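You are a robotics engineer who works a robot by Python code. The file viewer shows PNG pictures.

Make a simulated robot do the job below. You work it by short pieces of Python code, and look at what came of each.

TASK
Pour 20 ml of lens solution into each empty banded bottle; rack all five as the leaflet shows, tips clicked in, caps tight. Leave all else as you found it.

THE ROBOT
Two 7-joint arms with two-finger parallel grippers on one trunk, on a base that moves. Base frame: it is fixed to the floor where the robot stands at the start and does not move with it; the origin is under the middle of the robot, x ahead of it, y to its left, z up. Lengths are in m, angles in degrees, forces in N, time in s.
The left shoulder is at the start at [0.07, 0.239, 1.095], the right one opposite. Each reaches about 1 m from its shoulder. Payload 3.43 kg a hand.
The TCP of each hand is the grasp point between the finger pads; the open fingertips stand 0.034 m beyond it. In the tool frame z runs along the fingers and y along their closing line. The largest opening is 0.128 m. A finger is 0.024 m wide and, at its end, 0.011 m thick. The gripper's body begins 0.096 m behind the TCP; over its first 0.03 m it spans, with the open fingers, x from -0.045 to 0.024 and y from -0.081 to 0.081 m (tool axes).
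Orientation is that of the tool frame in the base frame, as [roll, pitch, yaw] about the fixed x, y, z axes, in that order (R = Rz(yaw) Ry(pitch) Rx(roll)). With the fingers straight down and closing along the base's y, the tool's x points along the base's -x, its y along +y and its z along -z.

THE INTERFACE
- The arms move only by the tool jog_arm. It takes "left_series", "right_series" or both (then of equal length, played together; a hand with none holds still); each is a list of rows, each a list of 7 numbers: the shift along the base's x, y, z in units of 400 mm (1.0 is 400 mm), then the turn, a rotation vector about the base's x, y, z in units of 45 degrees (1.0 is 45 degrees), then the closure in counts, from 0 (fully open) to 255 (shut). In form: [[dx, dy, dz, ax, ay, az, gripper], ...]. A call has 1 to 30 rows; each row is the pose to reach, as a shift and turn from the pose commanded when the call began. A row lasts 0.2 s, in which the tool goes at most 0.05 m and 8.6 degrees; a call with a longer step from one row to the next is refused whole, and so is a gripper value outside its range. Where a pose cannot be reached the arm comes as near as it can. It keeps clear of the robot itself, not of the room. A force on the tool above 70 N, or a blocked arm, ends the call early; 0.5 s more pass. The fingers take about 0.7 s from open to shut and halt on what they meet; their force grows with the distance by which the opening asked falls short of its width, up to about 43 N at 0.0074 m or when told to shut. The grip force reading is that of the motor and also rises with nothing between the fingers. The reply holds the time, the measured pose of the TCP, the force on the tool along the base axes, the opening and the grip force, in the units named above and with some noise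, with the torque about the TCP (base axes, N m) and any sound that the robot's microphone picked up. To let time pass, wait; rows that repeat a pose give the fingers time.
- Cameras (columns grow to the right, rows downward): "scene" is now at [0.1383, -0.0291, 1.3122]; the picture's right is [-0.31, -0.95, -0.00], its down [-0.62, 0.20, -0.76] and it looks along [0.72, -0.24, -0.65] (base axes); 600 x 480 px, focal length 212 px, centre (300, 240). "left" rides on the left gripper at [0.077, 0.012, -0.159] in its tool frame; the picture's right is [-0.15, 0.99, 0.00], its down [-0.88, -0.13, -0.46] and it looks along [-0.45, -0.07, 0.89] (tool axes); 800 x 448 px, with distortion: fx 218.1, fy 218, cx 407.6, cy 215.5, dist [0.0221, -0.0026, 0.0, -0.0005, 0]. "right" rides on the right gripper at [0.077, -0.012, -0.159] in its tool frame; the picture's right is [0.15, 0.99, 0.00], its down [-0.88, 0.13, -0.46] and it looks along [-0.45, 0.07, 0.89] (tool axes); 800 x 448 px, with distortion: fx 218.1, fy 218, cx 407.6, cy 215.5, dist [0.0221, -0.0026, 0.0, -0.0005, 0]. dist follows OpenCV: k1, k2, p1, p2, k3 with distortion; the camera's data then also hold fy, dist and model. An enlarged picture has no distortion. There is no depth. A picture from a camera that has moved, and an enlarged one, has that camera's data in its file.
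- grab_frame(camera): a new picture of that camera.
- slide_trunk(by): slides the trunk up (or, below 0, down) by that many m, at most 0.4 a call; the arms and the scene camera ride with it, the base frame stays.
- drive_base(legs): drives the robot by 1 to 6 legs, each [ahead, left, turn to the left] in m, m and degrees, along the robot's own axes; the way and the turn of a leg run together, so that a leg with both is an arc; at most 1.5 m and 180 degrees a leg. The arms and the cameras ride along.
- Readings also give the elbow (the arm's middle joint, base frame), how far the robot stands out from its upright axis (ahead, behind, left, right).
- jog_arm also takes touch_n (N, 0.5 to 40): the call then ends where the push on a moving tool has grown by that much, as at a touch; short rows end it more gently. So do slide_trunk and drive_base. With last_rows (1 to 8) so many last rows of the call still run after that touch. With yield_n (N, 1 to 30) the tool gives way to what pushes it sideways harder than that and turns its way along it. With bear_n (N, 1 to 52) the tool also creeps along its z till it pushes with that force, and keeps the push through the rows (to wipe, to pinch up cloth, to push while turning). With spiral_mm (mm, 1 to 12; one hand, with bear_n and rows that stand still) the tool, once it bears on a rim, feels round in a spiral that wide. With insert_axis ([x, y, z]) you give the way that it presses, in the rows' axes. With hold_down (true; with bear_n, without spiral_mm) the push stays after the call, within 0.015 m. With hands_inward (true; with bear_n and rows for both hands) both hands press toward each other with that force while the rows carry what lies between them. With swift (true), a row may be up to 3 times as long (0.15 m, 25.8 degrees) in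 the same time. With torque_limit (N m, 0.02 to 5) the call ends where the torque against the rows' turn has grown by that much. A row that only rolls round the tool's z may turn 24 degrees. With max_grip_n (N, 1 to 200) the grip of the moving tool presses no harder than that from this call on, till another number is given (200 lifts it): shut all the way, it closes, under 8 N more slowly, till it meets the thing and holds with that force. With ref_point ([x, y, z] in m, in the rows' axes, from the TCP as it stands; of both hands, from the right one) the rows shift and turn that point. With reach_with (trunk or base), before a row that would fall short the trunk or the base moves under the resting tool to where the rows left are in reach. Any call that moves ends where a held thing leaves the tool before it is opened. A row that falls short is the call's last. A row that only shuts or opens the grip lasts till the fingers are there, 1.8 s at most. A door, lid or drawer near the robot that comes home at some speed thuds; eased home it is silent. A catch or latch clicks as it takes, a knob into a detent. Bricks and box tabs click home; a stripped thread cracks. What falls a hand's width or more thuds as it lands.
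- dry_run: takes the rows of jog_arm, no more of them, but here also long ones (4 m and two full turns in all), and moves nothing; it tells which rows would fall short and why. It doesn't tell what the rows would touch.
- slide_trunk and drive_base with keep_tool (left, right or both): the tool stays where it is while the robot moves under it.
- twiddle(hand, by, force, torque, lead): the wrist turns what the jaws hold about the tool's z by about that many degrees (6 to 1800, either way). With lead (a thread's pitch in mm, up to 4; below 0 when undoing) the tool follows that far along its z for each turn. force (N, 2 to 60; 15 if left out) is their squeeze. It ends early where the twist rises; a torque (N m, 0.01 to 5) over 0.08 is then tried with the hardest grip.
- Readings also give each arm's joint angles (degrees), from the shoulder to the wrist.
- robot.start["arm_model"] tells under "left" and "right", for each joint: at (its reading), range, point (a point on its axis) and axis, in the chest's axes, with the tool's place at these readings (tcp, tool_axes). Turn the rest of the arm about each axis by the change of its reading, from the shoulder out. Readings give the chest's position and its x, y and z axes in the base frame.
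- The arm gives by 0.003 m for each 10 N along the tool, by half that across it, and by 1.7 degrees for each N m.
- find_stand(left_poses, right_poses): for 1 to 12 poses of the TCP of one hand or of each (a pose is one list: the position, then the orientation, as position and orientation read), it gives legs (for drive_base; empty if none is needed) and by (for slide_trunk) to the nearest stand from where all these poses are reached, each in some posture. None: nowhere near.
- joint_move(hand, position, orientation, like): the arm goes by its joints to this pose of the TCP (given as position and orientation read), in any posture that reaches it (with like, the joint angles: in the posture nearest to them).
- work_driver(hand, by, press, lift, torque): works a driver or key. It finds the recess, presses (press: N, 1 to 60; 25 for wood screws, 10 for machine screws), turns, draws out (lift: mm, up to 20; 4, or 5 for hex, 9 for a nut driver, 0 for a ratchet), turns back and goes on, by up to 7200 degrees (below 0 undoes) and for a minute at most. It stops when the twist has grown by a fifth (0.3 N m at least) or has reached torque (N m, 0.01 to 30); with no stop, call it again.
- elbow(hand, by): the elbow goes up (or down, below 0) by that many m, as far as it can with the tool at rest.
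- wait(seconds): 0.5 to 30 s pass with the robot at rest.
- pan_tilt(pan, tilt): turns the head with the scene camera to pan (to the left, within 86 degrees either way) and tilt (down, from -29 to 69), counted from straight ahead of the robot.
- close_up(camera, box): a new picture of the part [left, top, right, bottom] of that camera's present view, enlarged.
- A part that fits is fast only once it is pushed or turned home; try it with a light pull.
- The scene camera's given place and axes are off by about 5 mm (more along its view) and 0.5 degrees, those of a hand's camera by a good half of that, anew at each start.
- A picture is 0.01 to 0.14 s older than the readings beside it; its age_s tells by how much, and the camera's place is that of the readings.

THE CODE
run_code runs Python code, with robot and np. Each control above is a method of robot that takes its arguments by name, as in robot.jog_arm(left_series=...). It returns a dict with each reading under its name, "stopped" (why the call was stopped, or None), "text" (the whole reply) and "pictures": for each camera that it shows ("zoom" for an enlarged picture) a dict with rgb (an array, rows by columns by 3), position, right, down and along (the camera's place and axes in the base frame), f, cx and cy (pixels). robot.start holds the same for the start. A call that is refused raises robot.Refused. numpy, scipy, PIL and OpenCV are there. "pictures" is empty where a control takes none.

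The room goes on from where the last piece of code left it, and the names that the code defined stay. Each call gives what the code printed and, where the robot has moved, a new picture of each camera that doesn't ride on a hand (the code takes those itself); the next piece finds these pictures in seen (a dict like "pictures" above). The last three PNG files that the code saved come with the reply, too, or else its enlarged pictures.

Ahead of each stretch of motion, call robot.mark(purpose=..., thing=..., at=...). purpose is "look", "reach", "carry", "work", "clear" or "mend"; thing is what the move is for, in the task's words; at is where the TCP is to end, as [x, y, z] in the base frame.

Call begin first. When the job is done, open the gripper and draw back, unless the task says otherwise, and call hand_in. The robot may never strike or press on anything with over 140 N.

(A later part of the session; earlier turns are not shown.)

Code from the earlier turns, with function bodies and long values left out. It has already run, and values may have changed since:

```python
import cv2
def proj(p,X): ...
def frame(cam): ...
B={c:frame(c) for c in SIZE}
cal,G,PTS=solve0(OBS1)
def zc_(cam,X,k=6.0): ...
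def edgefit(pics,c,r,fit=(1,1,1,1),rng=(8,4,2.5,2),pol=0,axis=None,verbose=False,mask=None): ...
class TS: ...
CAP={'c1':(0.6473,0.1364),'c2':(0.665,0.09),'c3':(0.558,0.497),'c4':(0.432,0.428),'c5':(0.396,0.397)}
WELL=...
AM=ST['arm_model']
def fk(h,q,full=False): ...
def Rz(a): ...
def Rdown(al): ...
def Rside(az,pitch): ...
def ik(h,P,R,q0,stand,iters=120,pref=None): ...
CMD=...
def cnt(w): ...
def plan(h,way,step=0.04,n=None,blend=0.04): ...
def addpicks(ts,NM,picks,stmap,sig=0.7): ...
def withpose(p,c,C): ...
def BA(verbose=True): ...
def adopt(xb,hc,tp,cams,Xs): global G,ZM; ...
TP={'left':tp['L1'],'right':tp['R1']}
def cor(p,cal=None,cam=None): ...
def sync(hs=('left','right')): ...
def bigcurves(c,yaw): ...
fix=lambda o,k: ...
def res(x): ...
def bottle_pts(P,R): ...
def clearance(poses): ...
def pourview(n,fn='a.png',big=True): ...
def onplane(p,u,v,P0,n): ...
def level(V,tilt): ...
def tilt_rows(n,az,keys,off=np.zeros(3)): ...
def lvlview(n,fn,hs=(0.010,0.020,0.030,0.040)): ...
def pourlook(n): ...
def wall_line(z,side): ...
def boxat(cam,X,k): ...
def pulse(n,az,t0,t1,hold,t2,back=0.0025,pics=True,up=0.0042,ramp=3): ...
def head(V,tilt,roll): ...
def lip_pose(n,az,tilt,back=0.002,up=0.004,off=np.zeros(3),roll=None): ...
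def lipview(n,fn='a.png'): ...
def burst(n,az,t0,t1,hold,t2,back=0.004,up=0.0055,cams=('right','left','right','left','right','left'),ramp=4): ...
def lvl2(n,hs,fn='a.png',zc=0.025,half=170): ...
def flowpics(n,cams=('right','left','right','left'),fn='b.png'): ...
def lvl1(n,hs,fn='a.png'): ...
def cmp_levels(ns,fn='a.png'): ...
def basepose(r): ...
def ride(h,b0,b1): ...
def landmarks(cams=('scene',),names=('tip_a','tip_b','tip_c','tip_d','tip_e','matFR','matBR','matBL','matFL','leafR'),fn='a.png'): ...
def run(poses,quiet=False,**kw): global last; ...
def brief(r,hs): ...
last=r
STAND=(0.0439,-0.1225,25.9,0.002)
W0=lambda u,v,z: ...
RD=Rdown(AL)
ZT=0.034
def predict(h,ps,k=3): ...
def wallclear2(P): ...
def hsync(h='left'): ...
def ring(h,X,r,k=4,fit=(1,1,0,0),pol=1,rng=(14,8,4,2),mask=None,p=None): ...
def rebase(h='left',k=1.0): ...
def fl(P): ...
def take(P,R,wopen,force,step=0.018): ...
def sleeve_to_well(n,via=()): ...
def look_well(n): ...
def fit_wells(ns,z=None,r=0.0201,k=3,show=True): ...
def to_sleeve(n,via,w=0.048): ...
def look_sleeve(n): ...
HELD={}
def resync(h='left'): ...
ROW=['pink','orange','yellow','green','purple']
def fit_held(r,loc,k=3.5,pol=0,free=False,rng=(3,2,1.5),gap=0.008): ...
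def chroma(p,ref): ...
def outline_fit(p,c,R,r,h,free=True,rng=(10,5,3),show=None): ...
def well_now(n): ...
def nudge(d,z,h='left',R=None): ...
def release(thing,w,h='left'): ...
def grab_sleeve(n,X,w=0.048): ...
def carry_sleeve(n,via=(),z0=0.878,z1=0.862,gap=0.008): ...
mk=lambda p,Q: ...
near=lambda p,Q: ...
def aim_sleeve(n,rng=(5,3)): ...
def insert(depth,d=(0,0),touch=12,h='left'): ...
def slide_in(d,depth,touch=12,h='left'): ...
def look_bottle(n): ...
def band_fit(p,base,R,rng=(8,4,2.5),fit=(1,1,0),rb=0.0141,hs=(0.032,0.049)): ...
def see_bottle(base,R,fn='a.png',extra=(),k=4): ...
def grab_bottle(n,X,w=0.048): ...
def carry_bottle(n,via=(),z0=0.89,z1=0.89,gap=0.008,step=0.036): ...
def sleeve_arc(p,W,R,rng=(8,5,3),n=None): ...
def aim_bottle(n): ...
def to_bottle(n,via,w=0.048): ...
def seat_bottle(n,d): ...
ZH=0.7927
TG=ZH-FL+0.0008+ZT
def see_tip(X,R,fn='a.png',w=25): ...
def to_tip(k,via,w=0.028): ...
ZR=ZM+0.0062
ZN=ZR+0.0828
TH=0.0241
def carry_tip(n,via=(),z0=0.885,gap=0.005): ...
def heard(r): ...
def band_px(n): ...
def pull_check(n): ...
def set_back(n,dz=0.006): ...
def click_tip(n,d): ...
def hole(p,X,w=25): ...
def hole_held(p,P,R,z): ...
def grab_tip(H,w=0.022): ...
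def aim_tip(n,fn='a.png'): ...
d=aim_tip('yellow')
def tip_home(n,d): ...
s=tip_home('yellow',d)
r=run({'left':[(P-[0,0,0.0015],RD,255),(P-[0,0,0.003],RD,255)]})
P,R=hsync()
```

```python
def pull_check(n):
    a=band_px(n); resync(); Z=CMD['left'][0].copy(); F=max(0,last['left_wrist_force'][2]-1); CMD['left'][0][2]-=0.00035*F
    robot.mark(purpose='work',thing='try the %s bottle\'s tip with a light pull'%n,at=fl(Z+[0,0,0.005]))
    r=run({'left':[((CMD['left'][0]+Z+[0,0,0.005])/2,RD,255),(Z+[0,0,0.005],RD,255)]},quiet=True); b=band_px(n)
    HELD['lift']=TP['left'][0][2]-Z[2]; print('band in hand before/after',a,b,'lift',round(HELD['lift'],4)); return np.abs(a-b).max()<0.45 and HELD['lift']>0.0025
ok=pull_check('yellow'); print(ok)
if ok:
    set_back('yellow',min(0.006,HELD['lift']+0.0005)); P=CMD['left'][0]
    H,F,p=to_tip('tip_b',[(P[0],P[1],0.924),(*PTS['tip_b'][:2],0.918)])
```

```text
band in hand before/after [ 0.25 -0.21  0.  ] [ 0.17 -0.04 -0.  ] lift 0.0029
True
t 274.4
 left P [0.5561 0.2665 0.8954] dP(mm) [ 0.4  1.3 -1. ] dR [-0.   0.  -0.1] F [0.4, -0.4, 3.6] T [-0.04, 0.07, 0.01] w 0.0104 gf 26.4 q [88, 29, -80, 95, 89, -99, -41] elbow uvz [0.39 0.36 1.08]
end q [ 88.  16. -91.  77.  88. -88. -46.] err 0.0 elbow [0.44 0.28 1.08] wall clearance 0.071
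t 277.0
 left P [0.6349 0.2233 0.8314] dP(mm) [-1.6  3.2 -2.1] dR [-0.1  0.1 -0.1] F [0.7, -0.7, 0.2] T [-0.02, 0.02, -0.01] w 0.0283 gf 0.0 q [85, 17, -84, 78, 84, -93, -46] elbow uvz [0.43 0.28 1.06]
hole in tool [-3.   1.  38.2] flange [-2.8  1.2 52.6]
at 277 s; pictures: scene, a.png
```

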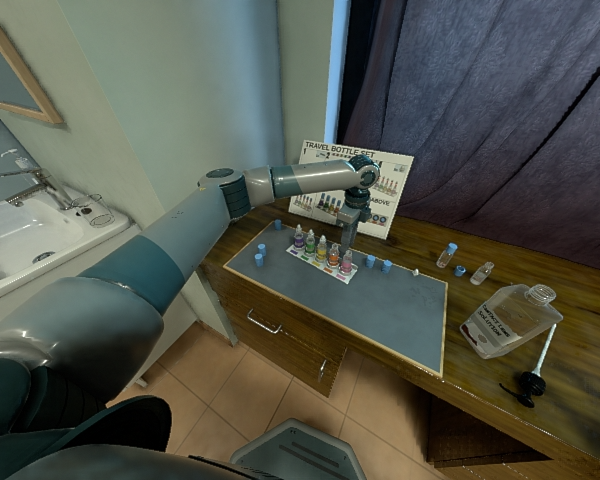

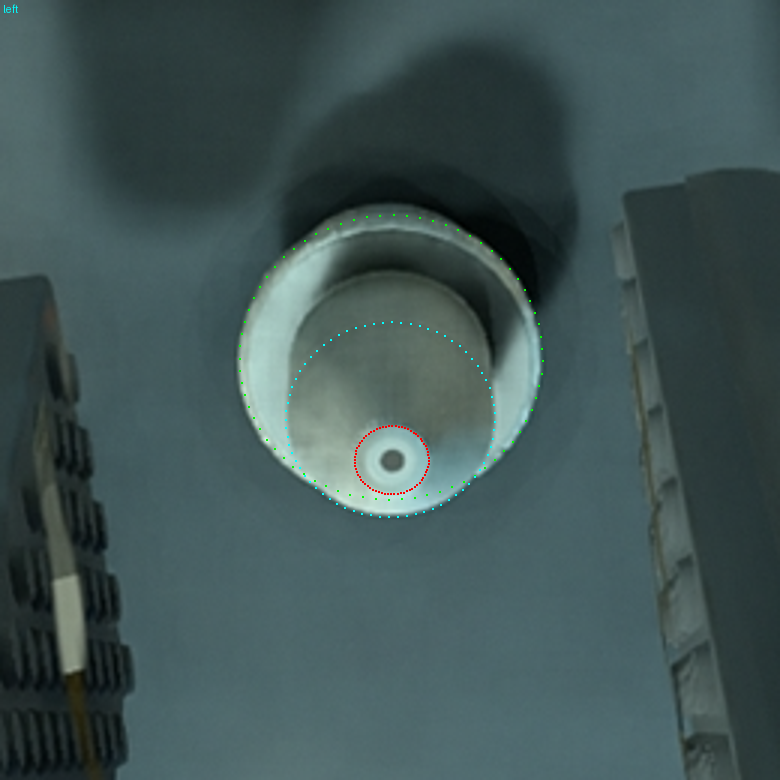

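```python
def click_tip(n,d):
    robot.mark(purpose='work',thing='click the tip into the %s bottle'%n,at=fl(CMD['left'][0]-[d[0],d[1],d[2]+0.008]))
    r=slide_in(np.array([d[0],d[1]+0.0002,d[2]]),0.0150,touch=13); P,R=hsync()
    depth=ZN-(P+R@HELD['hole'])[2]+TH; print('plug depth',round(depth,4),heard(r)); return any('snap' in l or 'click' in l for l in heard(r))
w=grab_tip(H)
if 0.0095<w<0.0125: d=carry_tip('orange',via=[(0.612,0.22,0.922)],z0=0.89,gap=0.006)
```

```text
t 279.3
 left P [0.6379 0.2189 0.8134] dP(mm) [ 1.6 -1.3 -0.5] dR [-0.   0.1 -0.1] F [0.0, 0.04, -0.05] T [-0.03, 0.03, 0.0] w 0.0104 gf 23.8 q [83, 16, -85, 78, 83, -92, -46] elbow uvz [0.43 0.28 1.04]
hole in tool [ 1.  -0.2 20.3]
t 281.4
 left P [0.5612 0.2175 0.9105] dP(mm) [-1.4 -1.4  2.5] dR [-0.2 -0.  -0.1] F [-0.6, 0.4, -0.8] T [0.0, 0.0, 0.02] w 0.0104 gf 24.5 q [90, 24, -80, 96, 91, -99, -36] elbow uvz [0.41 0.33 1.09]
hole in tool [ 1.1 -0.2 20.3] bottle - well [0.5 1. ] 0.25 plug - band axis [-1.6 -2.2  8.1] plug - mouth [-1.6 -2.4  8.1]
at 281 s; pictures: scene, a.png
```

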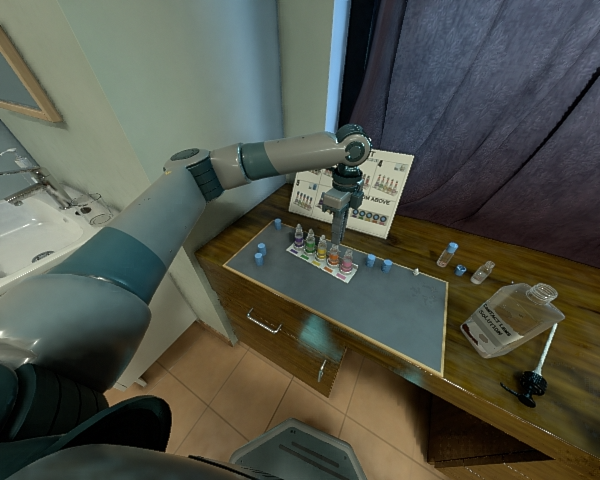

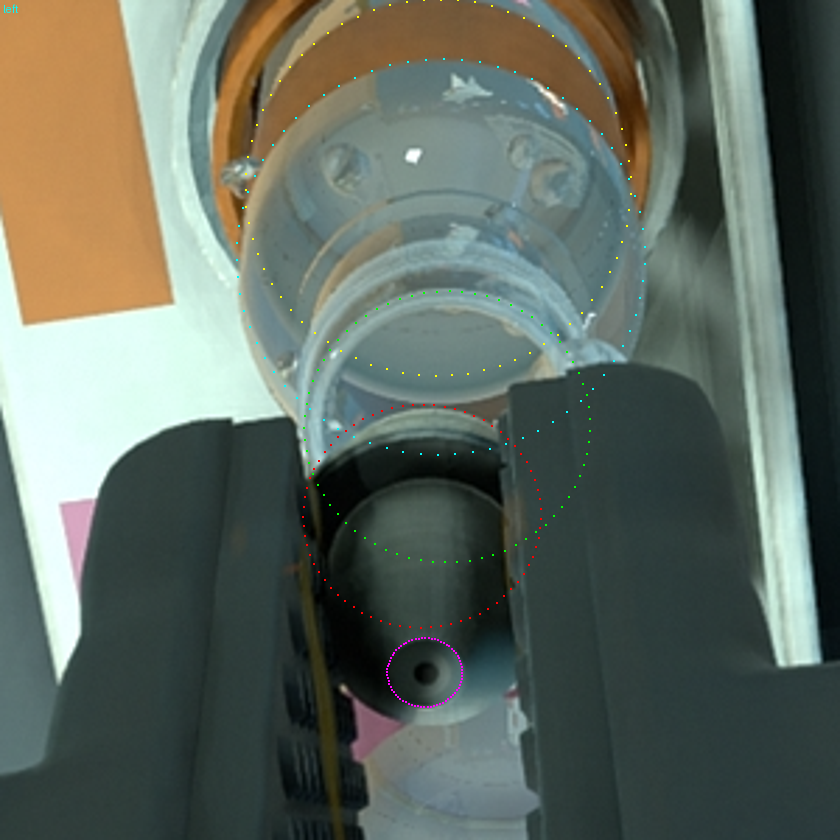

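```python
s=tip_home('orange',d+[0.0002,0,0])
if s: ok=pull_check('orange'); print(ok)
```

```text
hole in tool [ 1.1 -0.2 20.3] bottle - well [0.7 1.9] 0.24 plug - band axis [ 0.4 -0.6  3. ] plug - mouth [ 0.3 -0.9  3. ]
t 284.4 STOP: stopped in row 6 (left hand): the force on the tool changed by as much as was asked; the commanded pose now lies on the row's line, as far along as the tool got
 left P [0.5652 0.2203 0.8962] dP(mm) [ 1.6 -1.  -0.1] dR [ 0.3  0.2 -0.1] F [-1.7, 0.4, 2.9] T [0.02, 0.1, 0.02] w 0.0103 gf 24.5 q [89, 24, -81, 95, 89, -99, -36] elbow uvz [0.41 0.33 1.08]
  * heard: snap
  * stopped in row 6 (left hand): the force on the tool changed by as much as was asked; the commanded pose now lies on the row's line, as far along as the tool got
plug depth 0.0058 ['heard: snap']
band in hand before/after [ 0.07 -0.37  0.  ] [-0.1   0.12  0.  ] lift 0.0032
False
at 285 s; pictures: scene, a.png
```

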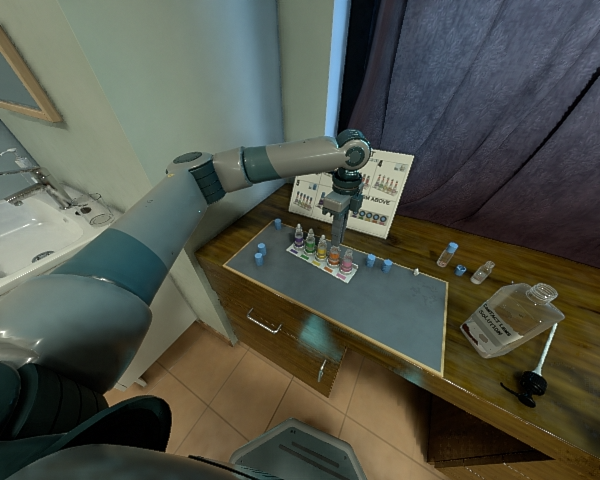

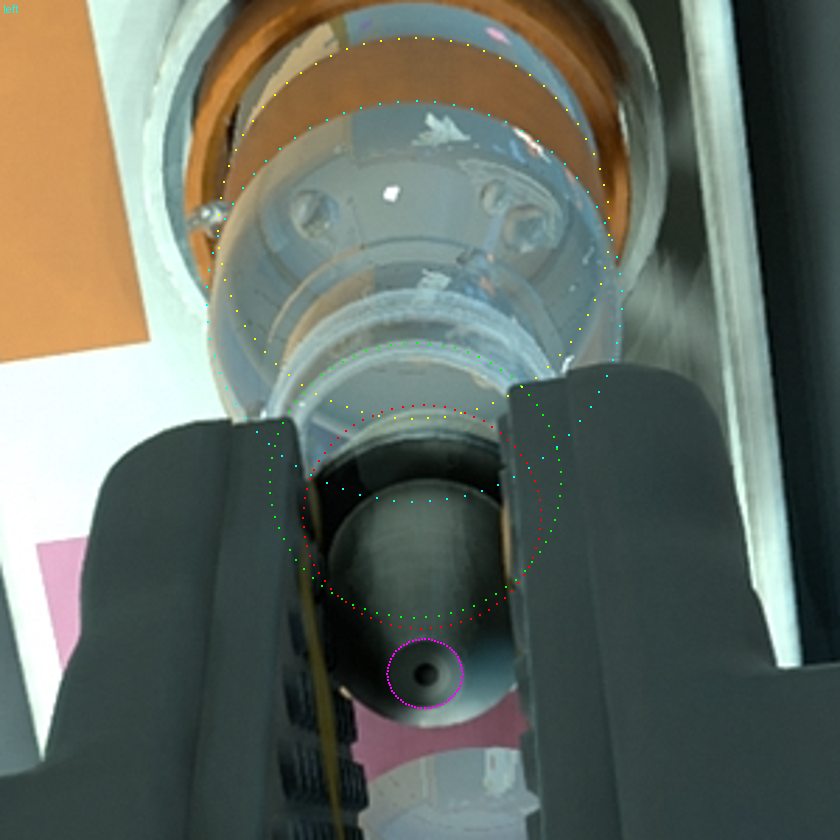

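```python
set_back('orange',0.0042); P=CMD['left'][0]
H,F,p=to_tip('tip_a',[(P[0],P[1],0.924),(0.625,0.14,0.918),(*PTS['tip_a'][:2],0.875)])
B['scene']=frame('scene'); t=TS(1,150,3.4); Xc=np.array([*WELL['yellow'],ZN-0.02]); q=zc_('scene',Xc,6); t.add(q,Xc,[]); t.save('b.png')
```

```text
t 286.4
 left P [0.5645 0.2206 0.8959] dP(mm) [-0.9  1.  -1. ] dR [-0.1 -0.  -0.2] F [0.2, -0.3, 0.0] T [-0.03, 0.07, -0.01] w 0.0103 gf 24.5 q [88, 24, -81, 95, 89, -99, -36] elbow uvz [0.41 0.33 1.08]
end q [ 88. -12. -91.  51.  89. -88. -44.] err 0.0 elbow [0.46 0.07 1.08] wall clearance 0.1
t 289.7
 left P [0.7162 0.0139 0.8312] dP(mm) [ 1.3 -0.6 -2.3] dR [-0.   0.1 -0.2] F [0.2, 0.0, -0.2] T [0.04, 0.01, -0.02] w 0.0283 gf 0.0 q [87, -12, -86, 52, 85, -92, -43] elbow uvz [0.47 0.07 1.06]
hole in tool [ 0.5 -0.8 39. ] flange [ 0.9 -0.6 53.4]
at 290 s; pictures: scene, a.png, b.png
```

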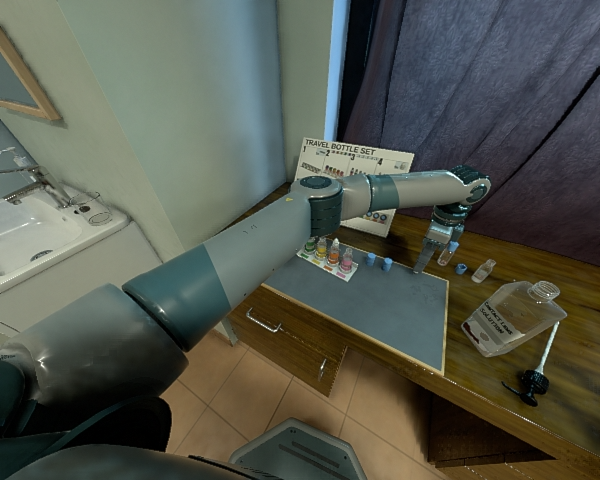

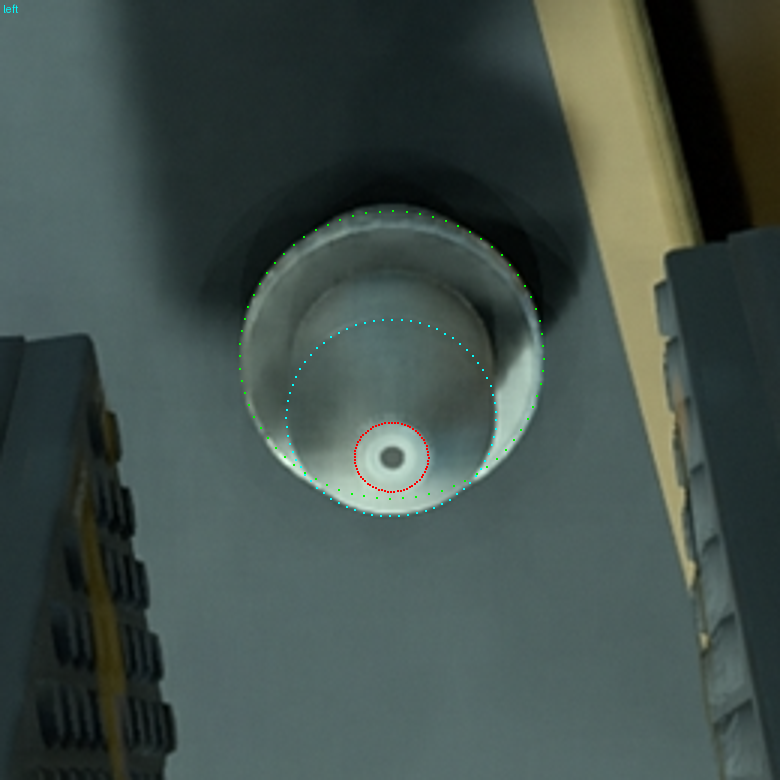

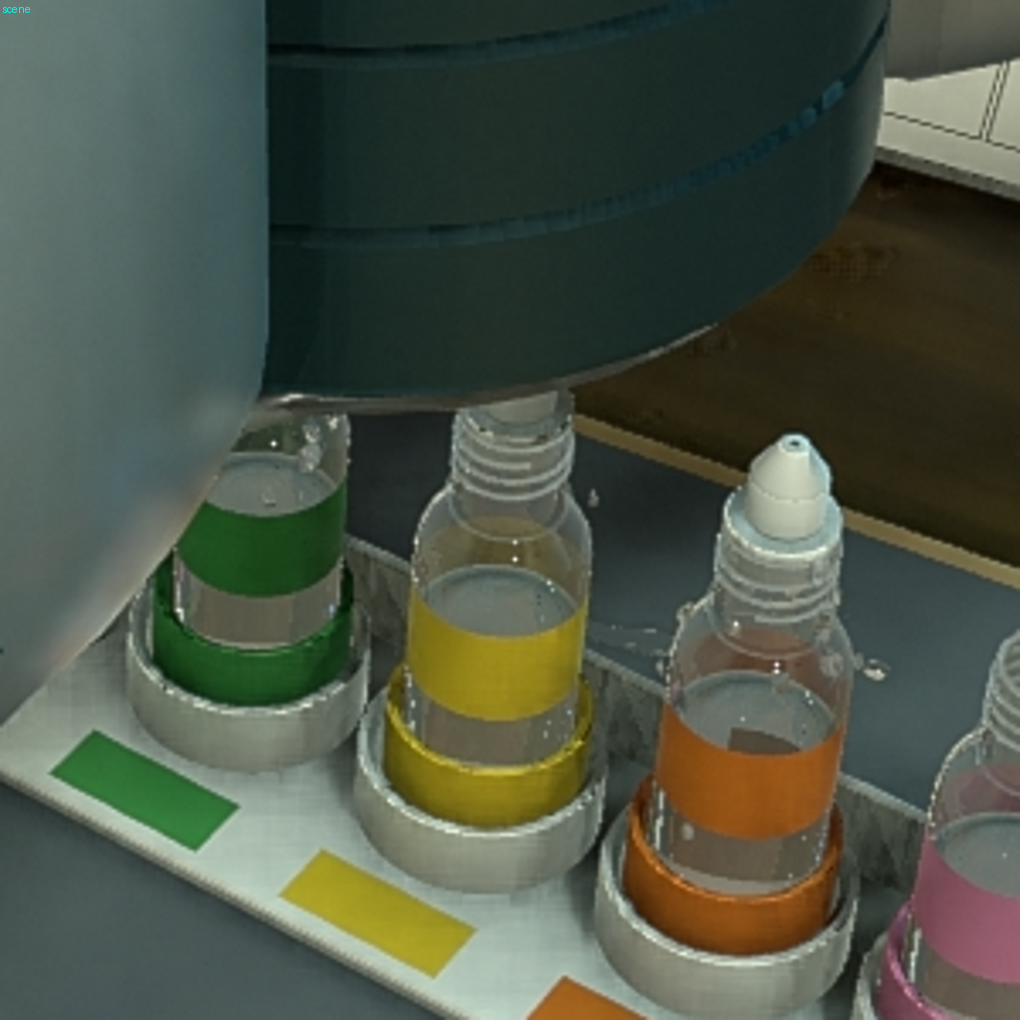

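```python
w=grab_tip(H)
if 0.0095<w<0.0125: d=carry_tip('pink',via=[(0.62,0.118,0.922)],z0=0.875,gap=0.006)
```

```text
t 291.4
 left P [0.7152 0.0154 0.8138] dP(mm) [ 0.4  1.3 -0.1] dR [-0.4 -0.1 -0.1] F [-0.28, -0.25, 0.23] T [-0.05, 0.03, 0.0] w 0.0106 gf 27.8 q [86, -11, -87, 53, 84, -90, -43] elbow uvz [0.46 0.08 1.05]
hole in tool [-1.6 -0.  21.2]
t 293.9
 left P [0.5699 0.175  0.9098] dP(mm) [ 0.8 -0.9  0.9] dR [-0.3  0.1 -0.1] F [-0.8, 0.7, 0.2] T [-0.03, 0.03, 0.03] w 0.0106 gf 28.4 q [91, 20, -80, 95, 92, -100, -32] elbow uvz [0.42 0.3  1.09]
hole in tool [-1.6 -0.  21.2] bottle - well [-0.2  0.1] 0.32 plug - band axis [ 0.8 -0.9  7.3] plug - mouth [ 0.7 -1.   7.3]
at 294 s; pictures: scene, a.png
```

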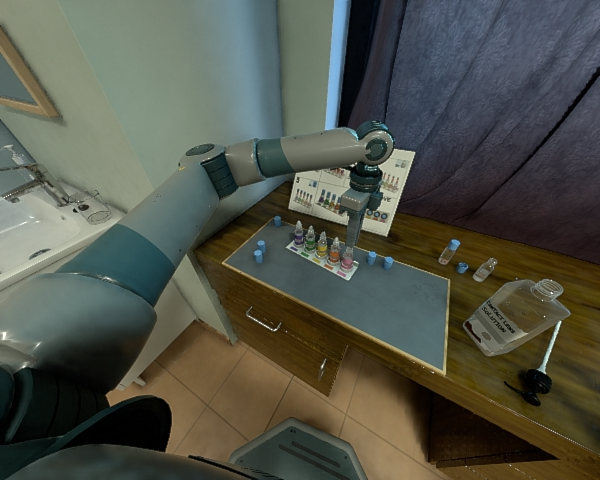

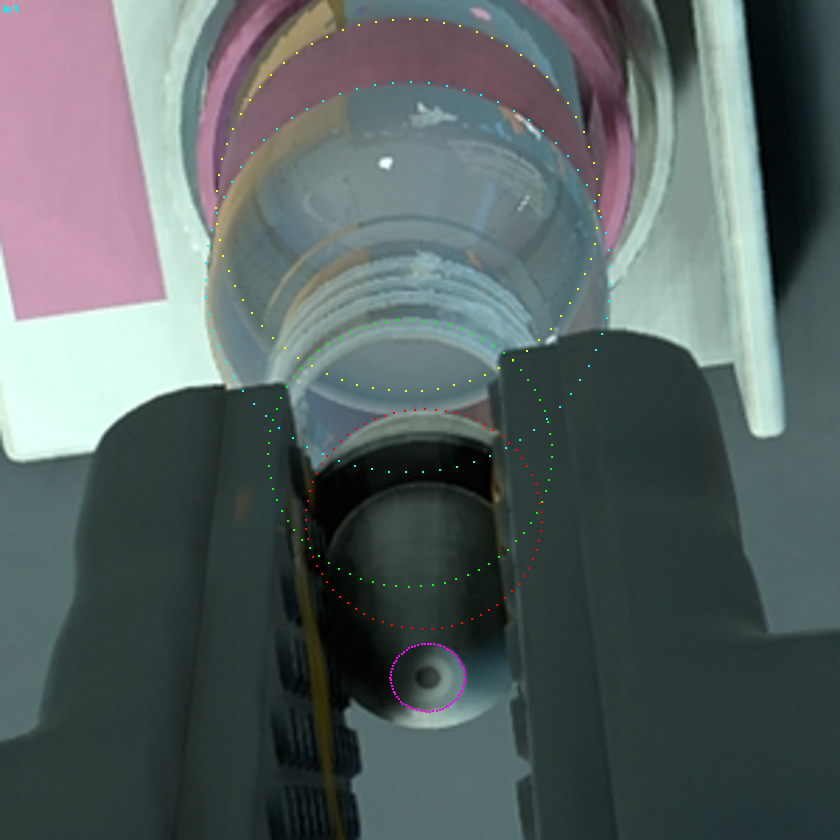

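```python
s=tip_home('pink',d)
if s: ok=pull_check('pink'); print(ok)
```

```text
t 295.9 STOP: stopped in row 6 (left hand): the force on the tool changed by as much as was asked; the commanded pose now lies on the row's line, as far along as the tool got
 left P [0.5674 0.1766 0.8966] dP(mm) [-0.9  0.  -0.1] dR [-0.1 -0.1 -0.1] F [0.0, 0.5, 3.3] T [-0.02, -0.02, -0.03] w 0.0106 gf 28.4 q [90, 20, -81, 96, 91, -99, -32] elbow uvz [0.42 0.31 1.08]
  * heard: snap
  * stopped in row 6 (left hand): the force on the tool changed by as much as was asked; the commanded pose now lies on the row's line, as far along as the tool got
plug depth 0.0068 ['heard: snap']
band in hand before/after [ 0.36 -0.04  0.  ] [ 0.23  0.12 -0.  ] lift 0.0043
True
at 297 s; pictures: scene, 985_zoom.png, 988_zoom.png
```

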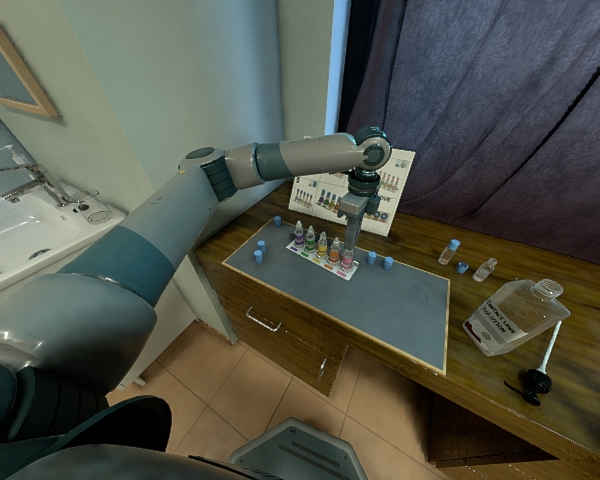

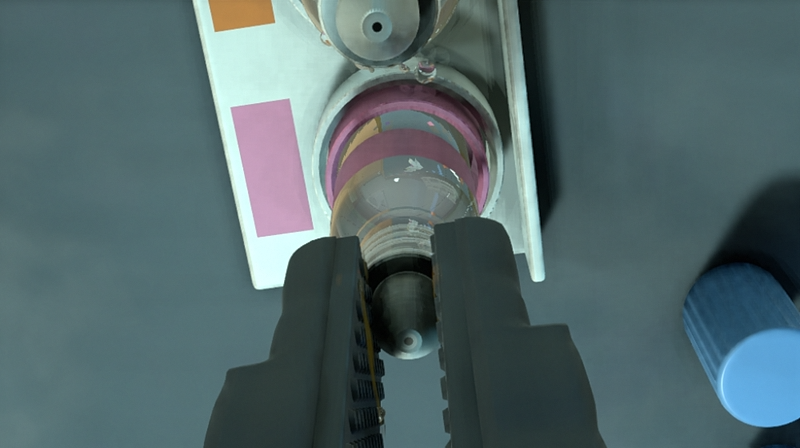

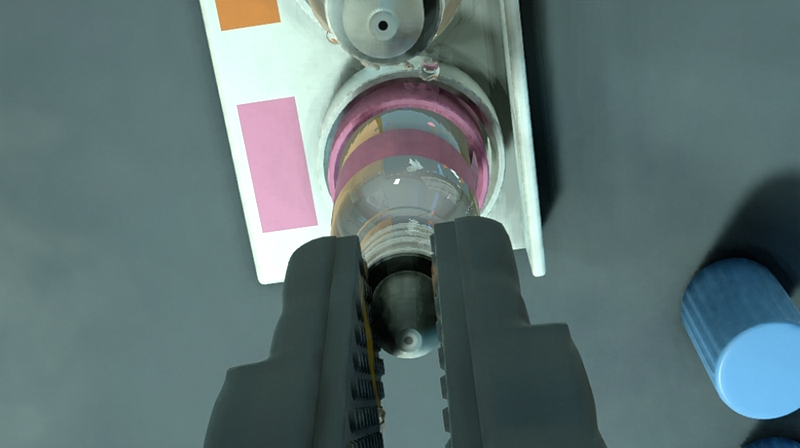

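```python
print(STAND)
ZHOLD=0.817
def Rhold(az,pitch): return Rside(az,pitch)@Rz(180)
def hold_pose(n,az=9.07,pitch=30,past=0.009,back=0.0,xy=None):
    R=Rhold(az,pitch); C=np.array([*(WELL[n] if xy is None else xy),ZHOLD]); return C-R[:,2]*(ZT-past+back),R
q0=np.array([59.0,120.7,-82.3,129.1,0.4,24.4,60.])
st=(0.0439,-0.1212,25.9,-0.02)
for pitch in (20,30,40,48):
  for az in (9,17):
    q=q0.copy(); s=''
    for n in ROW:
        P,R=hold_pose(n,az,pitch); q,e,el=ik('right',P,R,q,st,150); s+='\n   %7s e %.4f q %s elbow %s'%(n,e,q.round(0),el.round(2))
    print(pitch,az,s)
```

```text
(0.0439, -0.1225, 25.9, 0.002)
20 9 
      pink e 0.0000 q [ 18. -14. -51. 112. -57. -93.  43.] elbow [ 0.29 -0.12  0.69]
    orange e 0.0000 q [ 23. -17. -54. 104. -56. -95.  49.] elbow [ 0.31 -0.09  0.71]
    yellow e 0.0000 q [ 28. -20. -57.  95. -54. -97.  55.] elbow [ 0.32 -0.06  0.74]
     green e 0.0000 q [  35.  -22.  -61.   86.  -49. -100.   62.] elbow [ 0.34 -0.03  0.77]
    purple e 0.0000 q [  50.  -23.  -75.   74.  -28. -107.   79.] elbow [0.4  0.   0.84]
20 17 
      pink e 0.0000 q [ 18. -10. -50. 118. -49. -90.  40.] elbow [ 0.31 -0.15  0.68]
    orange e 0.0000 q [ 23. -13. -54. 110. -49. -92.  45.] elbow [ 0.32 -0.12  0.7 ]
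    yellow e 0.0000 q [ 28. -15. -57. 102. -47. -94.  51.] elbow [ 0.34 -0.09  0.72]
     green e 0.0000 q [ 34. -18. -61.  93. -44. -95.  58.] elbow [ 0.36 -0.06  0.75]
    purple e 0.0000 q [ 41. -21. -66.  83. -38. -97.  66.] elbow [ 0.37 -0.03  0.79]
30 9 
      pink e 0.0000 q [  94.   -4. -115.  113.   42. -110.  136.] elbow [ 0.57 -0.07  1.09]
    orange e 0.0000 q [  92.   -8. -112.  105.   42. -109.  132.] elbow [ 0.55 -0.04  1.08]
    yellow e 0.0000 q [  89.  -12. -109.   96.   39. -109.  126.] elbow [ 0.53 -0.02  1.06]
     green e 0.0000 q [  84.  -16. -104.   86.   33. -108.  118.] elbow [0.51 0.   1.03]
    purple e 0.0000 q [  77.  -21.  -97.   75.   22. -108.  107.] elbow [0.47 0.02 0.98]
30 17 
      pink e 0.0000 q [  89.    2. -111.  118.   32. -110.  126.] elbow [ 0.59 -0.1   1.06]
    orange e 0.0000 q [  88.   -3. -109.  111.   32. -109.  123.] elbow [ 0.57 -0.07  1.05]
    yellow e 0.0000 q [  85.   -7. -105.  102.   30. -107.  118.] elbow [ 0.55 -0.05  1.03]
     green e 0.0000 q [  80.  -11. -101.   93.   25. -107.  110.] elbow [ 0.53 -0.02  1.  ]
    purple e 0.0000 q [  74.  -16.  -94.   83.   16. -106.  101.] elbow [ 0.49 -0.    0.96]
40 9 
      pink e 0.0000 q [  96.   -0. -111.  113.   50. -102.  133.] elbow [ 0.58 -0.09  1.11]
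    orange e 0.0000 q [  95.   -5. -109.  105.   51. -101.  129.] elbow [ 0.56 -0.06  1.1 ]
    yellow e 0.0000 q [  93.  -10. -107.   96.   50. -101.  124.] elbow [ 0.54 -0.03  1.09]
     green e 0.0000 q [  90.  -15. -104.   86.   47. -101.  119.] elbow [ 0.52 -0.    1.06]
    purple e 0.0000 q [  85.  -20. -100.   75.   42. -101.  112.] elbow [0.49 0.02 1.04]
40 17 
      pink e 0.0000 q [  93.    4. -109.  117.   43. -101.  125.] elbow [ 0.6  -0.12  1.09]
    orange e 0.0000 q [  92.   -1. -107.  109.   44. -100.  122.] elbow [ 0.58 -0.08  1.08]
    yellow e 0.0000 q [  91.   -6. -105.  101.   44.  -99.  118.] elbow [ 0.56 -0.05  1.07]
     green e 0.0000 q [  88.  -11. -102.   92.   42.  -98.  113.] elbow [ 0.54 -0.02  1.05]
    purple e 0.0000 q [ 85. -16. -99.  82.  38. -98. 107.] elbow [0.51 0.   1.03]
48 9 
      pink e 0.0000 q [  97.    2. -108.  111.   57.  -96.  128.] elbow [ 0.59 -0.11  1.12]
    orange e 0.0000 q [  96.   -3. -107.  103.   58.  -96.  125.] elbow [ 0.57 -0.07  1.11]
    yellow e 0.0000 q [  94.   -8. -105.   94.   57.  -96.  121.] elbow [ 0.55 -0.04  1.1 ]
     green e 0.0000 q [  92.  -13. -102.   84.   55.  -96.  116.] elbow [ 0.53 -0.01  1.08]
    purple e 0.0000 q [ 89. -19. -99.  73.  52. -96. 110.] elbow [0.49 0.02 1.06]
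48 17 
      pink e 0.0000 q [  95.    6. -106.  115.   52.  -95.  121.] elbow [ 0.6  -0.13  1.11]
    orange e 0.0000 q [  94.    1. -105.  107.   53.  -94.  119.] elbow [ 0.59 -0.09  1.1 ]
    yellow e 0.0000 q [  93.   -4. -103.   99.   53.  -94.  115.] elbow [ 0.57 -0.06  1.09]
     green e 0.0000 q [  91.  -10. -101.   89.   52.  -93.  111.] elbow [ 0.54 -0.03  1.08]
    purple e 0.0000 q [ 88. -15. -98.  79.  49. -93. 105.] elbow [0.51 0.   1.06]
at 297 s; pictures: none, as the robot has not moved
```

```python
def chain(h,q,stand):
    bx,by,hd,dz=stand; CA=Rz(hd); C0=np.array([bx,by,1.0935+dz])+CA@[0.006,-0.0015,0]
    p,Rr,pts,ax=fk(h,q,True); return C0+CA@p,CA@Rr,C0+np.array(pts)@CA.T
def spheres(h,q,stand):
    p,R,pts=chain(h,q,stand); S=[]
    seg=lambda a,b,r,n=8:[(a+(b-a)*t,r) for t in np.linspace(0,1,n)]
    S+=seg(pts[1],pts[3],0.06)+seg(pts[3],pts[5],0.045)+[(pts[5],0.055)]+seg(pts[5],p-R[:,2]*0.15,0.045,4)
    sy=0.012 if h=='left' else -0.012
    S+=[(p+R@[-0.01,y,-0.125],0.037) for y in (-0.03,0,0.03)]+[(p+R@[0.08,sy,-0.18],0.035)]
    return S
def gap(A,Bs): 
    return min((np.linalg.norm(a-b)-r-s,i,j) for i,(a,r) in enumerate(A) for j,(b,s) in enumerate(Bs))
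ql=np.array(last['left_joint angles'])
for pitch,az in ((30,9),(33,12),(38,13),(45,13)):
    print(pitch,az); q=np.array([94,-4,-115,113,42,-110,136.])
    for n in ROW:
        P,R=hold_pose(n,az,pitch); q,e,el=ik('right',P,R,q,st,60); SR=spheres('right',q,st)
        g=[]
        q2,_,_=ik('left',np.array([*WELL[n],0.897]),RD,ql,st,40)
        for j7 in range(-170,171,20):
            q2[6]=j7; g.append(gap(spheres('left',q2,st),SR))
        gc=[]
        for c in ('c1','c2','c5'):
            q3,_,_=ik('left',np.array([*CAP[c][:2],0.822]),RD,ql,st,40); gc.append(round(gap(spheres('left',q3,st),SR)[0],3))
        print('  %7s'%n,q.round(0),'min gap',np.round(min(g),3),'at caps',gc)
```

```text
30 9
     pink [  94.   -4. -115.  113.   42. -110.  136.] min gap [ 0.031 24.    11.   ] at caps [np.float64(0.087), np.float64(0.062), np.float64(0.136)]
   orange [  92.   -8. -112.  105.   42. -109.  132.] min gap [ 0.045 24.    11.   ] at caps [np.float64(0.056), np.float64(0.035), np.float64(0.092)]
   yellow [  89.  -12. -109.   96.   39. -108.  126.] min gap [ 0.063 24.    12.   ] at caps [np.float64(0.033), np.float64(0.017), np.float64(0.048)]
    green [  85.  -16. -105.   86.   34. -108.  119.] min gap [ 0.079 23.    22.   ] at caps [np.float64(0.015), np.float64(0.011), np.float64(0.008)]
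   purple [  79.  -21.  -99.   75.   26. -107.  110.] min gap [ 0.079 21.    22.   ] at caps [np.float64(0.012), np.float64(0.013), np.float64(-0.024)]
33 12
     pink [  93.   -1. -113.  115.   41. -107.  132.] min gap [ 0.037 24.    11.   ] at caps [np.float64(0.091), np.float64(0.064), np.float64(0.141)]
   orange [  92.   -5. -110.  107.   41. -106.  129.] min gap [ 0.048 24.    12.   ] at caps [np.float64(0.058), np.float64(0.034), np.float64(0.096)]
   yellow [  89.  -10. -108.   99.   40. -106.  124.] min gap [ 0.06 24.   12.  ] at caps [np.float64(0.031), np.float64(0.01), np.float64(0.052)]
    green [  86.  -14. -104.   89.   36. -105.  117.] min gap [ 0.071 23.    22.   ] at caps [np.float64(0.008), np.float64(-0.001), np.float64(0.01)]
   purple [  81.  -19.  -99.   78.   30. -104.  110.] min gap [ 0.071 21.    22.   ] at caps [np.float64(-0.001), np.float64(0.001), np.float64(-0.024)]
38 13
     pink [  94.    1. -111.  115.   45. -103.  130.] min gap [ 0.028 24.    12.   ] at caps [np.float64(0.081), np.float64(0.059), np.float64(0.141)]
   orange [  93.   -4. -109.  107.   45. -102.  127.] min gap [ 0.037 24.    12.   ] at caps [np.float64(0.054), np.float64(0.023), np.float64(0.095)]
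   yellow [  91.   -8. -106.   99.   45. -101.  122.] min gap [ 0.049 24.    13.   ] at caps [np.float64(0.02), np.float64(-0.006), np.float64(0.05)]
    green [  88.  -13. -104.   89.   42. -101.  117.] min gap [ 0.058 23.    22.   ] at caps [np.float64(-0.007), np.float64(-0.02), np.float64(0.006)]
   purple [  84.  -18. -100.   79.   38. -100.  110.] min gap [ 0.058 21.    22.   ] at caps [np.float64(-0.018), np.float64(-0.016), np.float64(-0.033)]
45 13
     pink [  96.    3. -108.  114.   52.  -98.  127.] min gap [ 0.017 24.    13.   ] at caps [np.float64(0.066), np.float64(0.049), np.float64(0.138)]
   orange [  95.   -2. -107.  106.   52.  -97.  124.] min gap [ 0.02 24.   13.  ] at caps [np.float64(0.042), np.float64(0.01), np.float64(0.093)]
   yellow [  93.   -7. -105.   97.   52.  -96.  120.] min gap [ 0.026 24.    13.   ] at caps [np.float64(0.008), np.float64(-0.023), np.float64(0.047)]
    green [  91.  -12. -102.   88.   50.  -96.  115.] min gap [ 0.035 24.    13.   ] at caps [np.float64(-0.022), np.float64(-0.039), np.float64(0.002)]
   purple [ 88. -18. -99.  77.  47. -96. 109.] min gap [ 0.038 24.    16.   ] at caps [np.float64(-0.037), np.float64(-0.035), np.float64(-0.041)]
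at 297 s; pictures: none, as the robot has not moved
```

```python
sync(); 
for h in ('left','right'): print(h,CMD[h][0],TP[h][0])
HP,HA=31,11
BIG=np.array([0.635,-0.188])
def sim(poses,q0=None,show=True,stand=None):
    stand=stand or (0.0439,-0.1212,25.9,last['chest position'][2]-1.0935)
    q={h:np.array(last[h+'_joint angles']) for h in ('left','right')} if q0 is None else dict(q0)
    n=len(list(poses.values())[0]); wg=9; wb=9; ww=9; we=0
    for i in range(n):
        for h in poses:
            q[h],e,el=ik(h,poses[h][i][0],poses[h][i][1],q[h],stand,18); we=max(we,e)
        SL_,SR=spheres('left',q['left'],stand),spheres('right',q['right'],stand); g=gap(SL_,SR)
        pr,Rr,pts=chain('right',q['right'],stand); SR2=SR+[(pr+Rr@[0,y,z],0.015) for y in (-0.035,0.035) for z in (0.025,-0.03)]
        db=min(np.hypot(max(0,np.linalg.norm(a[:2]-BIG)-0.055),max(0,a[2]-0.974))-r for a,r in SR2)
        dw=min(wallclear2(a)-r for a,r in SL_)
        wg=min(wg,g[0]); wb=min(wb,db); ww=min(ww,dw)
        if show and (i%3==2 or i==n-1): print(i,'R',q['right'].round(0),'elbow',pts[3].round(2),'L',q['left'].round(0),'gap %.3f big %.3f'%(g[0],db))
    print('rows',n,'worst: arms %.3f big bottle %.3f wall %.3f ik %.4f'%(wg,wb,ww,we)); return q
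Ppre,Rh=hold_pose('pink',HA,HP,back=0.042)
def Rr_(az,p,roll): return Rside(az,p)@Rz(roll)
for sg in (1,-1):
    print('roll sign',sg)
    wr=[(np.array([0.615,-0.33,1.04]),Rr_(52,30,sg*35),cnt(0.05),0.08),(np.array([0.585,-0.10,1.06]),Rr_(32,45,sg*105),cnt(0.04),0.08),(np.array([0.50,0.10,0.93]),Rr_(16,36,sg*165),cnt(0.036),0.06),(Ppre,Rh,cnt(0.0345))]
    ps=plan('right',wr,0.047); q=sim({'right':ps})
```

```text
left TP [0.5675 0.1767 0.9004] minus cmd mm [-0.2  0.8 -0.7] deg [-0.13 -0.07 -0.04]
right TP [ 0.6097 -0.3832  0.9454] minus cmd mm [-0.  -0.6 -0.4] deg [-0.05  0.01  0.01]
left [0.5678 0.1759 0.9011] [0.5675 0.1767 0.9004]
right [ 0.6097 -0.3826  0.9457] [ 0.6097 -0.3832  0.9454]
roll sign 1
2 R [ 51. 123. -72. 133.   4.  18. -86.] elbow [ 0.24 -0.71  1.21] L [ 90.  20. -81.  96.  91. -99. -32.] gap 0.359 big 0.073
5 R [ 35. 130. -52. 139.  16.   9. -63.] elbow [ 0.24 -0.67  1.3 ] L [ 90.  20. -81.  96.  91. -99. -32.] gap 0.359 big 0.061
8 R [ 24. 133. -35. 144.  32.  -3. -45.] elbow [ 0.28 -0.64  1.34] L [ 90.  20. -81.  96.  91. -99. -32.] gap 0.359 big 0.046
11 R [  9. 138. -12. 144.  49. -13. -23.] elbow [ 0.32 -0.57  1.39] L [ 90.  20. -81.  96.  91. -99. -32.] gap 0.349 big 0.033
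14 R [ -7. 137.  19. 144.  70. -37.  -4.] elbow [ 0.4  -0.53  1.39] L [ 90.  20. -81.  96.  91. -99. -32.] gap 0.268 big 0.037
17 R [-29. 138.  50. 144.  72. -60.  29.] elbow [ 0.49 -0.47  1.36] L [ 90.  20. -81.  96.  91. -99. -32.] gap 0.202 big 0.073
20 R [-56. 146.  74. 144.  64. -84.  62.] elbow [ 0.59 -0.36  1.28] L [ 90.  20. -81.  96.  91. -99. -32.] gap 0.147 big 0.113
23 R [-56. 146.  68. 144.  58. -77.  87.] elbow [ 0.59 -0.36  1.28] L [ 90.  20. -81.  96.  91. -99. -32.] gap 0.130 big 0.108
26 R [-66. 146.  69. 144.  47. -79. 111.] elbow [ 0.62 -0.35  1.22] L [ 90.  20. -81.  96.  91. -99. -32.] gap 0.108 big 0.096
29 R [-66. 146.  61. 141.  40. -73. 125.] elbow [ 0.62 -0.35  1.21] L [ 90.  20. -81.  96.  91. -99. -32.] gap 0.100 big 0.072
rows 30 worst: arms 0.100 big bottle 0.030 wall 0.144 ik 0.2174
roll sign -1
2 R [ 52. 123. -69. 133.  -9.  19. -97.] elbow [ 0.24 -0.71  1.21] L [ 90.  20. -81.  96.  91. -99. -32.] gap 0.359 big 0.076
5 R [ 32. 130. -44. 141. -20.   7. -92.] elbow [ 0.26 -0.66  1.31] L [ 90.  20. -81.  96.  91. -99. -32.] gap 0.359 big 0.044
8 R [  8. 145. -19. 143. -17.  -2. -98.] elbow [ 0.31 -0.54  1.42] L [ 90.  20. -81.  96.  91. -99. -32.] gap 0.359 big 0.026
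11 R [  -8.  146.   12.  143.   56.  -25. -172.] elbow [ 0.39 -0.48  1.43] L [ 90.  20. -81.  96.  91. -99. -32.] gap 0.259 big 0.025
14 R [ -35.  146.   41.  143.   48.  -54. -172.] elbow [ 0.52 -0.4   1.36] L [ 90.  20. -81.  96.  91. -99. -32.] gap 0.167 big 0.069
17 R [ -45.  146.   32.  143.   14.  -48. -172.] elbow [ 0.56 -0.39  1.32] L [ 90.  20. -81.  96.  91. -99. -32.] gap 0.161 big 0.026
20 R [ -51.  146.   24.  143.   -8.  -48. -172.] elbow [ 0.58 -0.38  1.29] L [ 90.  20. -81.  96.  91. -99. -32.] gap 0.174 big 0.010
22 R [ -51.  146.   23.  143.   -9.  -46. -172.] elbow [ 0.58 -0.38  1.28] L [ 90.  20. -81.  96.  91. -99. -32.] gap 0.179 big 0.007
rows 23 worst: arms 0.161 big bottle 0.007 wall 0.144 ik 0.3324
at 297 s; pictures: none, as the robot has not moved
```

```python
from scipy.optimize import minimize
st=(0.0439,-0.1212,25.9,last['chest position'][2]-1.0935)
qa=np.array(last['right_joint angles']); qa,_,_=ik('right',CMD['right'][0],CMD['right'][1],qa,st,10)
qb,e,el=ik('right',Ppre,Rh,np.array([94,-2,-114,115,42,-109,134.]),st,60); print(qa.round(0),qb.round(0),e,el)
OBS=[(BIG,0.06,0.976),(np.array([0.82,0.0]),0.12,0.87),(np.array([0.6,-0.29]),0.1,0.83)]+[(np.array(WELL[m]),0.016,0.875) for m in ROW]+[(np.array(CAP[c][:2]),0.013,0.807) for c in ('c1','c2')]
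def rs(q):
    pr,Rr,pts=chain('right',q,st); return spheres('right',q,st)+[(pr+Rr@[0,y,z],0.013) for y in (-0.024,0.024) for z in (0.022,-0.03)],pr,Rr,pts
def obsd(S): return min(min(np.hypot(max(0,np.linalg.norm(a[:2]-c)-rr),max(0,a[2]-zt))-r for c,rr,zt in OBS) for a,r in S)
ql1,_,_=ik('left',np.array([*CAP['c1'][:2],0.86]),Rdown(290),np.array(last['left_joint angles'])+[0,0,0,0,0,0,190],st,40); print(ql1.round(0))
SL1=spheres('left',ql1,st)
def qpath(x,t): return qa+(qb-qa)*t+4*t*(1-t)*x[:7]+10*t*(1-t)*(t-0.5)*x[7:]
def cost(x,show=False):
    c=0; prev=None; lo,hi=np.array(AM['right']['range']).T
    for t in np.linspace(0,1,17):
        q=qpath(x,t); S,pr,Rr,pts=rs(q); d=obsd(S); g=gap(SL1,S[8:])[0]; need=0.05*min(1,5*(1-t)+0.2)
        c+=300*max(0,need-d)**2+300*max(0,0.06-g)**2+1e-3*np.sum(np.maximum(0,np.maximum(lo+6-q,q-hi+8))**2)
        if prev is not None: c+=np.sum((pr-prev[0])**2)*4+np.sum(np.radians(q-prev[1])**2)*0.15
        prev=(pr,q)
        if show: print(round(t,2),q.round(0),pr.round(3),'z axis',Rr[:,2].round(2),'elbow',pts[3].round(2),'obs %.3f arms %.3f'%(d,g))
    return c
o=minimize(lambda y:cost(y*20),np.zeros(14)+np.r_[0.5,np.zeros(13)],method='L-BFGS-B',options=dict(maxiter=25,eps=1e-3)); xo=o.x*20; print(xo.round(0),o.fun); cost(xo,True)
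```

```text
[  59.  120.  -83.  128.    1.   25. -102.] [ 100.   -7. -116.  119.   49. -109.  142.] 5.37544968031295e-16 [ 0.5542 -0.0508  1.1341]
[ 94.   8. -94.  77.  95. -88. 152.]
[ 26.  13.   3.  12.  22. -10.  -1.   1.   3.  -0.   9.  15. -11.  -1.] 0.4721248181482876
0.0 [  59.  120.  -83.  128.    1.   25. -102.] [ 0.61  -0.383  0.946] z axis [ 0.44  0.82 -0.38] elbow [ 0.24 -0.72  1.18] obs 0.094 arms 0.380
0.06 [ 67. 115. -84. 128.   5.  17. -86.] [ 0.653 -0.351  0.976] z axis [ 0.51  0.82 -0.25] elbow [ 0.27 -0.73  1.14] obs 0.058 arms 0.334
0.12 [ 75. 109. -86. 129.  10.   9. -71.] [ 0.688 -0.317  1.008] z axis [ 0.57  0.81 -0.15] elbow [ 0.3  -0.72  1.11] obs 0.052 arms 0.296
0.19 [ 82. 103. -87. 130.  16.  -1. -56.] [ 0.715 -0.281  1.036] z axis [ 0.61  0.79 -0.09] elbow [ 0.34 -0.71  1.09] obs 0.071 arms 0.267
0.25 [ 88.  97. -89. 131.  22. -11. -41.] [ 0.731 -0.243  1.056] z axis [ 0.64  0.77 -0.08] elbow [ 0.38 -0.7   1.08] obs 0.069 arms 0.241
0.31 [ 94.  90. -91. 132.  28. -21. -26.] [ 0.738 -0.202  1.065] z axis [ 0.65  0.75 -0.12] elbow [ 0.43 -0.68  1.08] obs 0.049 arms 0.212
0.38 [ 98.  84. -92. 134.  35. -31. -10.] [ 0.735 -0.161  1.063] z axis [ 0.65  0.73 -0.2 ] elbow [ 0.47 -0.65  1.09] obs 0.051 arms 0.168
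0.44 [102.  77. -94. 135.  41. -42.   5.] [ 0.724 -0.123  1.051] z axis [ 0.64  0.7  -0.32] elbow [ 0.51 -0.62  1.1 ] obs 0.054 arms 0.125
0.5 [106.  70. -96. 136.  47. -52.  20.] [ 0.706 -0.091  1.031] z axis [ 0.61  0.65 -0.45] elbow [ 0.54 -0.58  1.12] obs 0.049 arms 0.090
0.56 [108.  62. -99. 136.  52. -62.  35.] [ 0.686 -0.067  1.007] z axis [ 0.59  0.56 -0.58] elbow [ 0.57 -0.54  1.14] obs 0.052 arms 0.071
0.62 [ 109.   54. -101.  136.   56.  -72.   50.] [ 0.665 -0.049  0.982] z axis [ 0.58  0.44 -0.68] elbow [ 0.59 -0.48  1.16] obs 0.050 arms 0.070
0.69 [ 110.   45. -103.  136.   59.  -81.   65.] [ 0.647 -0.034  0.959] z axis [ 0.59  0.31 -0.75] elbow [ 0.61 -0.43  1.18] obs 0.058 arms 0.071
0.75 [ 110.   36. -105.  134.   61.  -89.   80.] [ 0.63  -0.017  0.94 ] z axis [ 0.62  0.18 -0.76] elbow [ 0.62 -0.36  1.19] obs 0.062 arms 0.067
0.81 [ 109.   27. -108.  132.   61.  -96.   96.] [0.614 0.008 0.922] z axis [ 0.67  0.09 -0.73] elbow [ 0.63 -0.29  1.2 ] obs 0.062 arms 0.066
0.88 [ 107.   16. -110.  129.   59. -102.  111.] [0.593 0.046 0.903] z axis [ 0.74  0.04 -0.67] elbow [ 0.62 -0.21  1.19] obs 0.075 arms 0.060
0.94 [ 104.    5. -113.  124.   55. -106.  127.] [0.562 0.098 0.88 ] z axis [ 0.8   0.07 -0.6 ] elbow [ 0.59 -0.13  1.17] obs 0.023 arms 0.074
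1.0 [ 100.   -7. -116.  119.   49. -109.  142.] [0.513 0.163 0.852] z axis [ 0.84  0.16 -0.52] elbow [ 0.55 -0.05  1.13] obs 0.016 arms 0.082
at 297 s; pictures: none, as the robot has not moved
```

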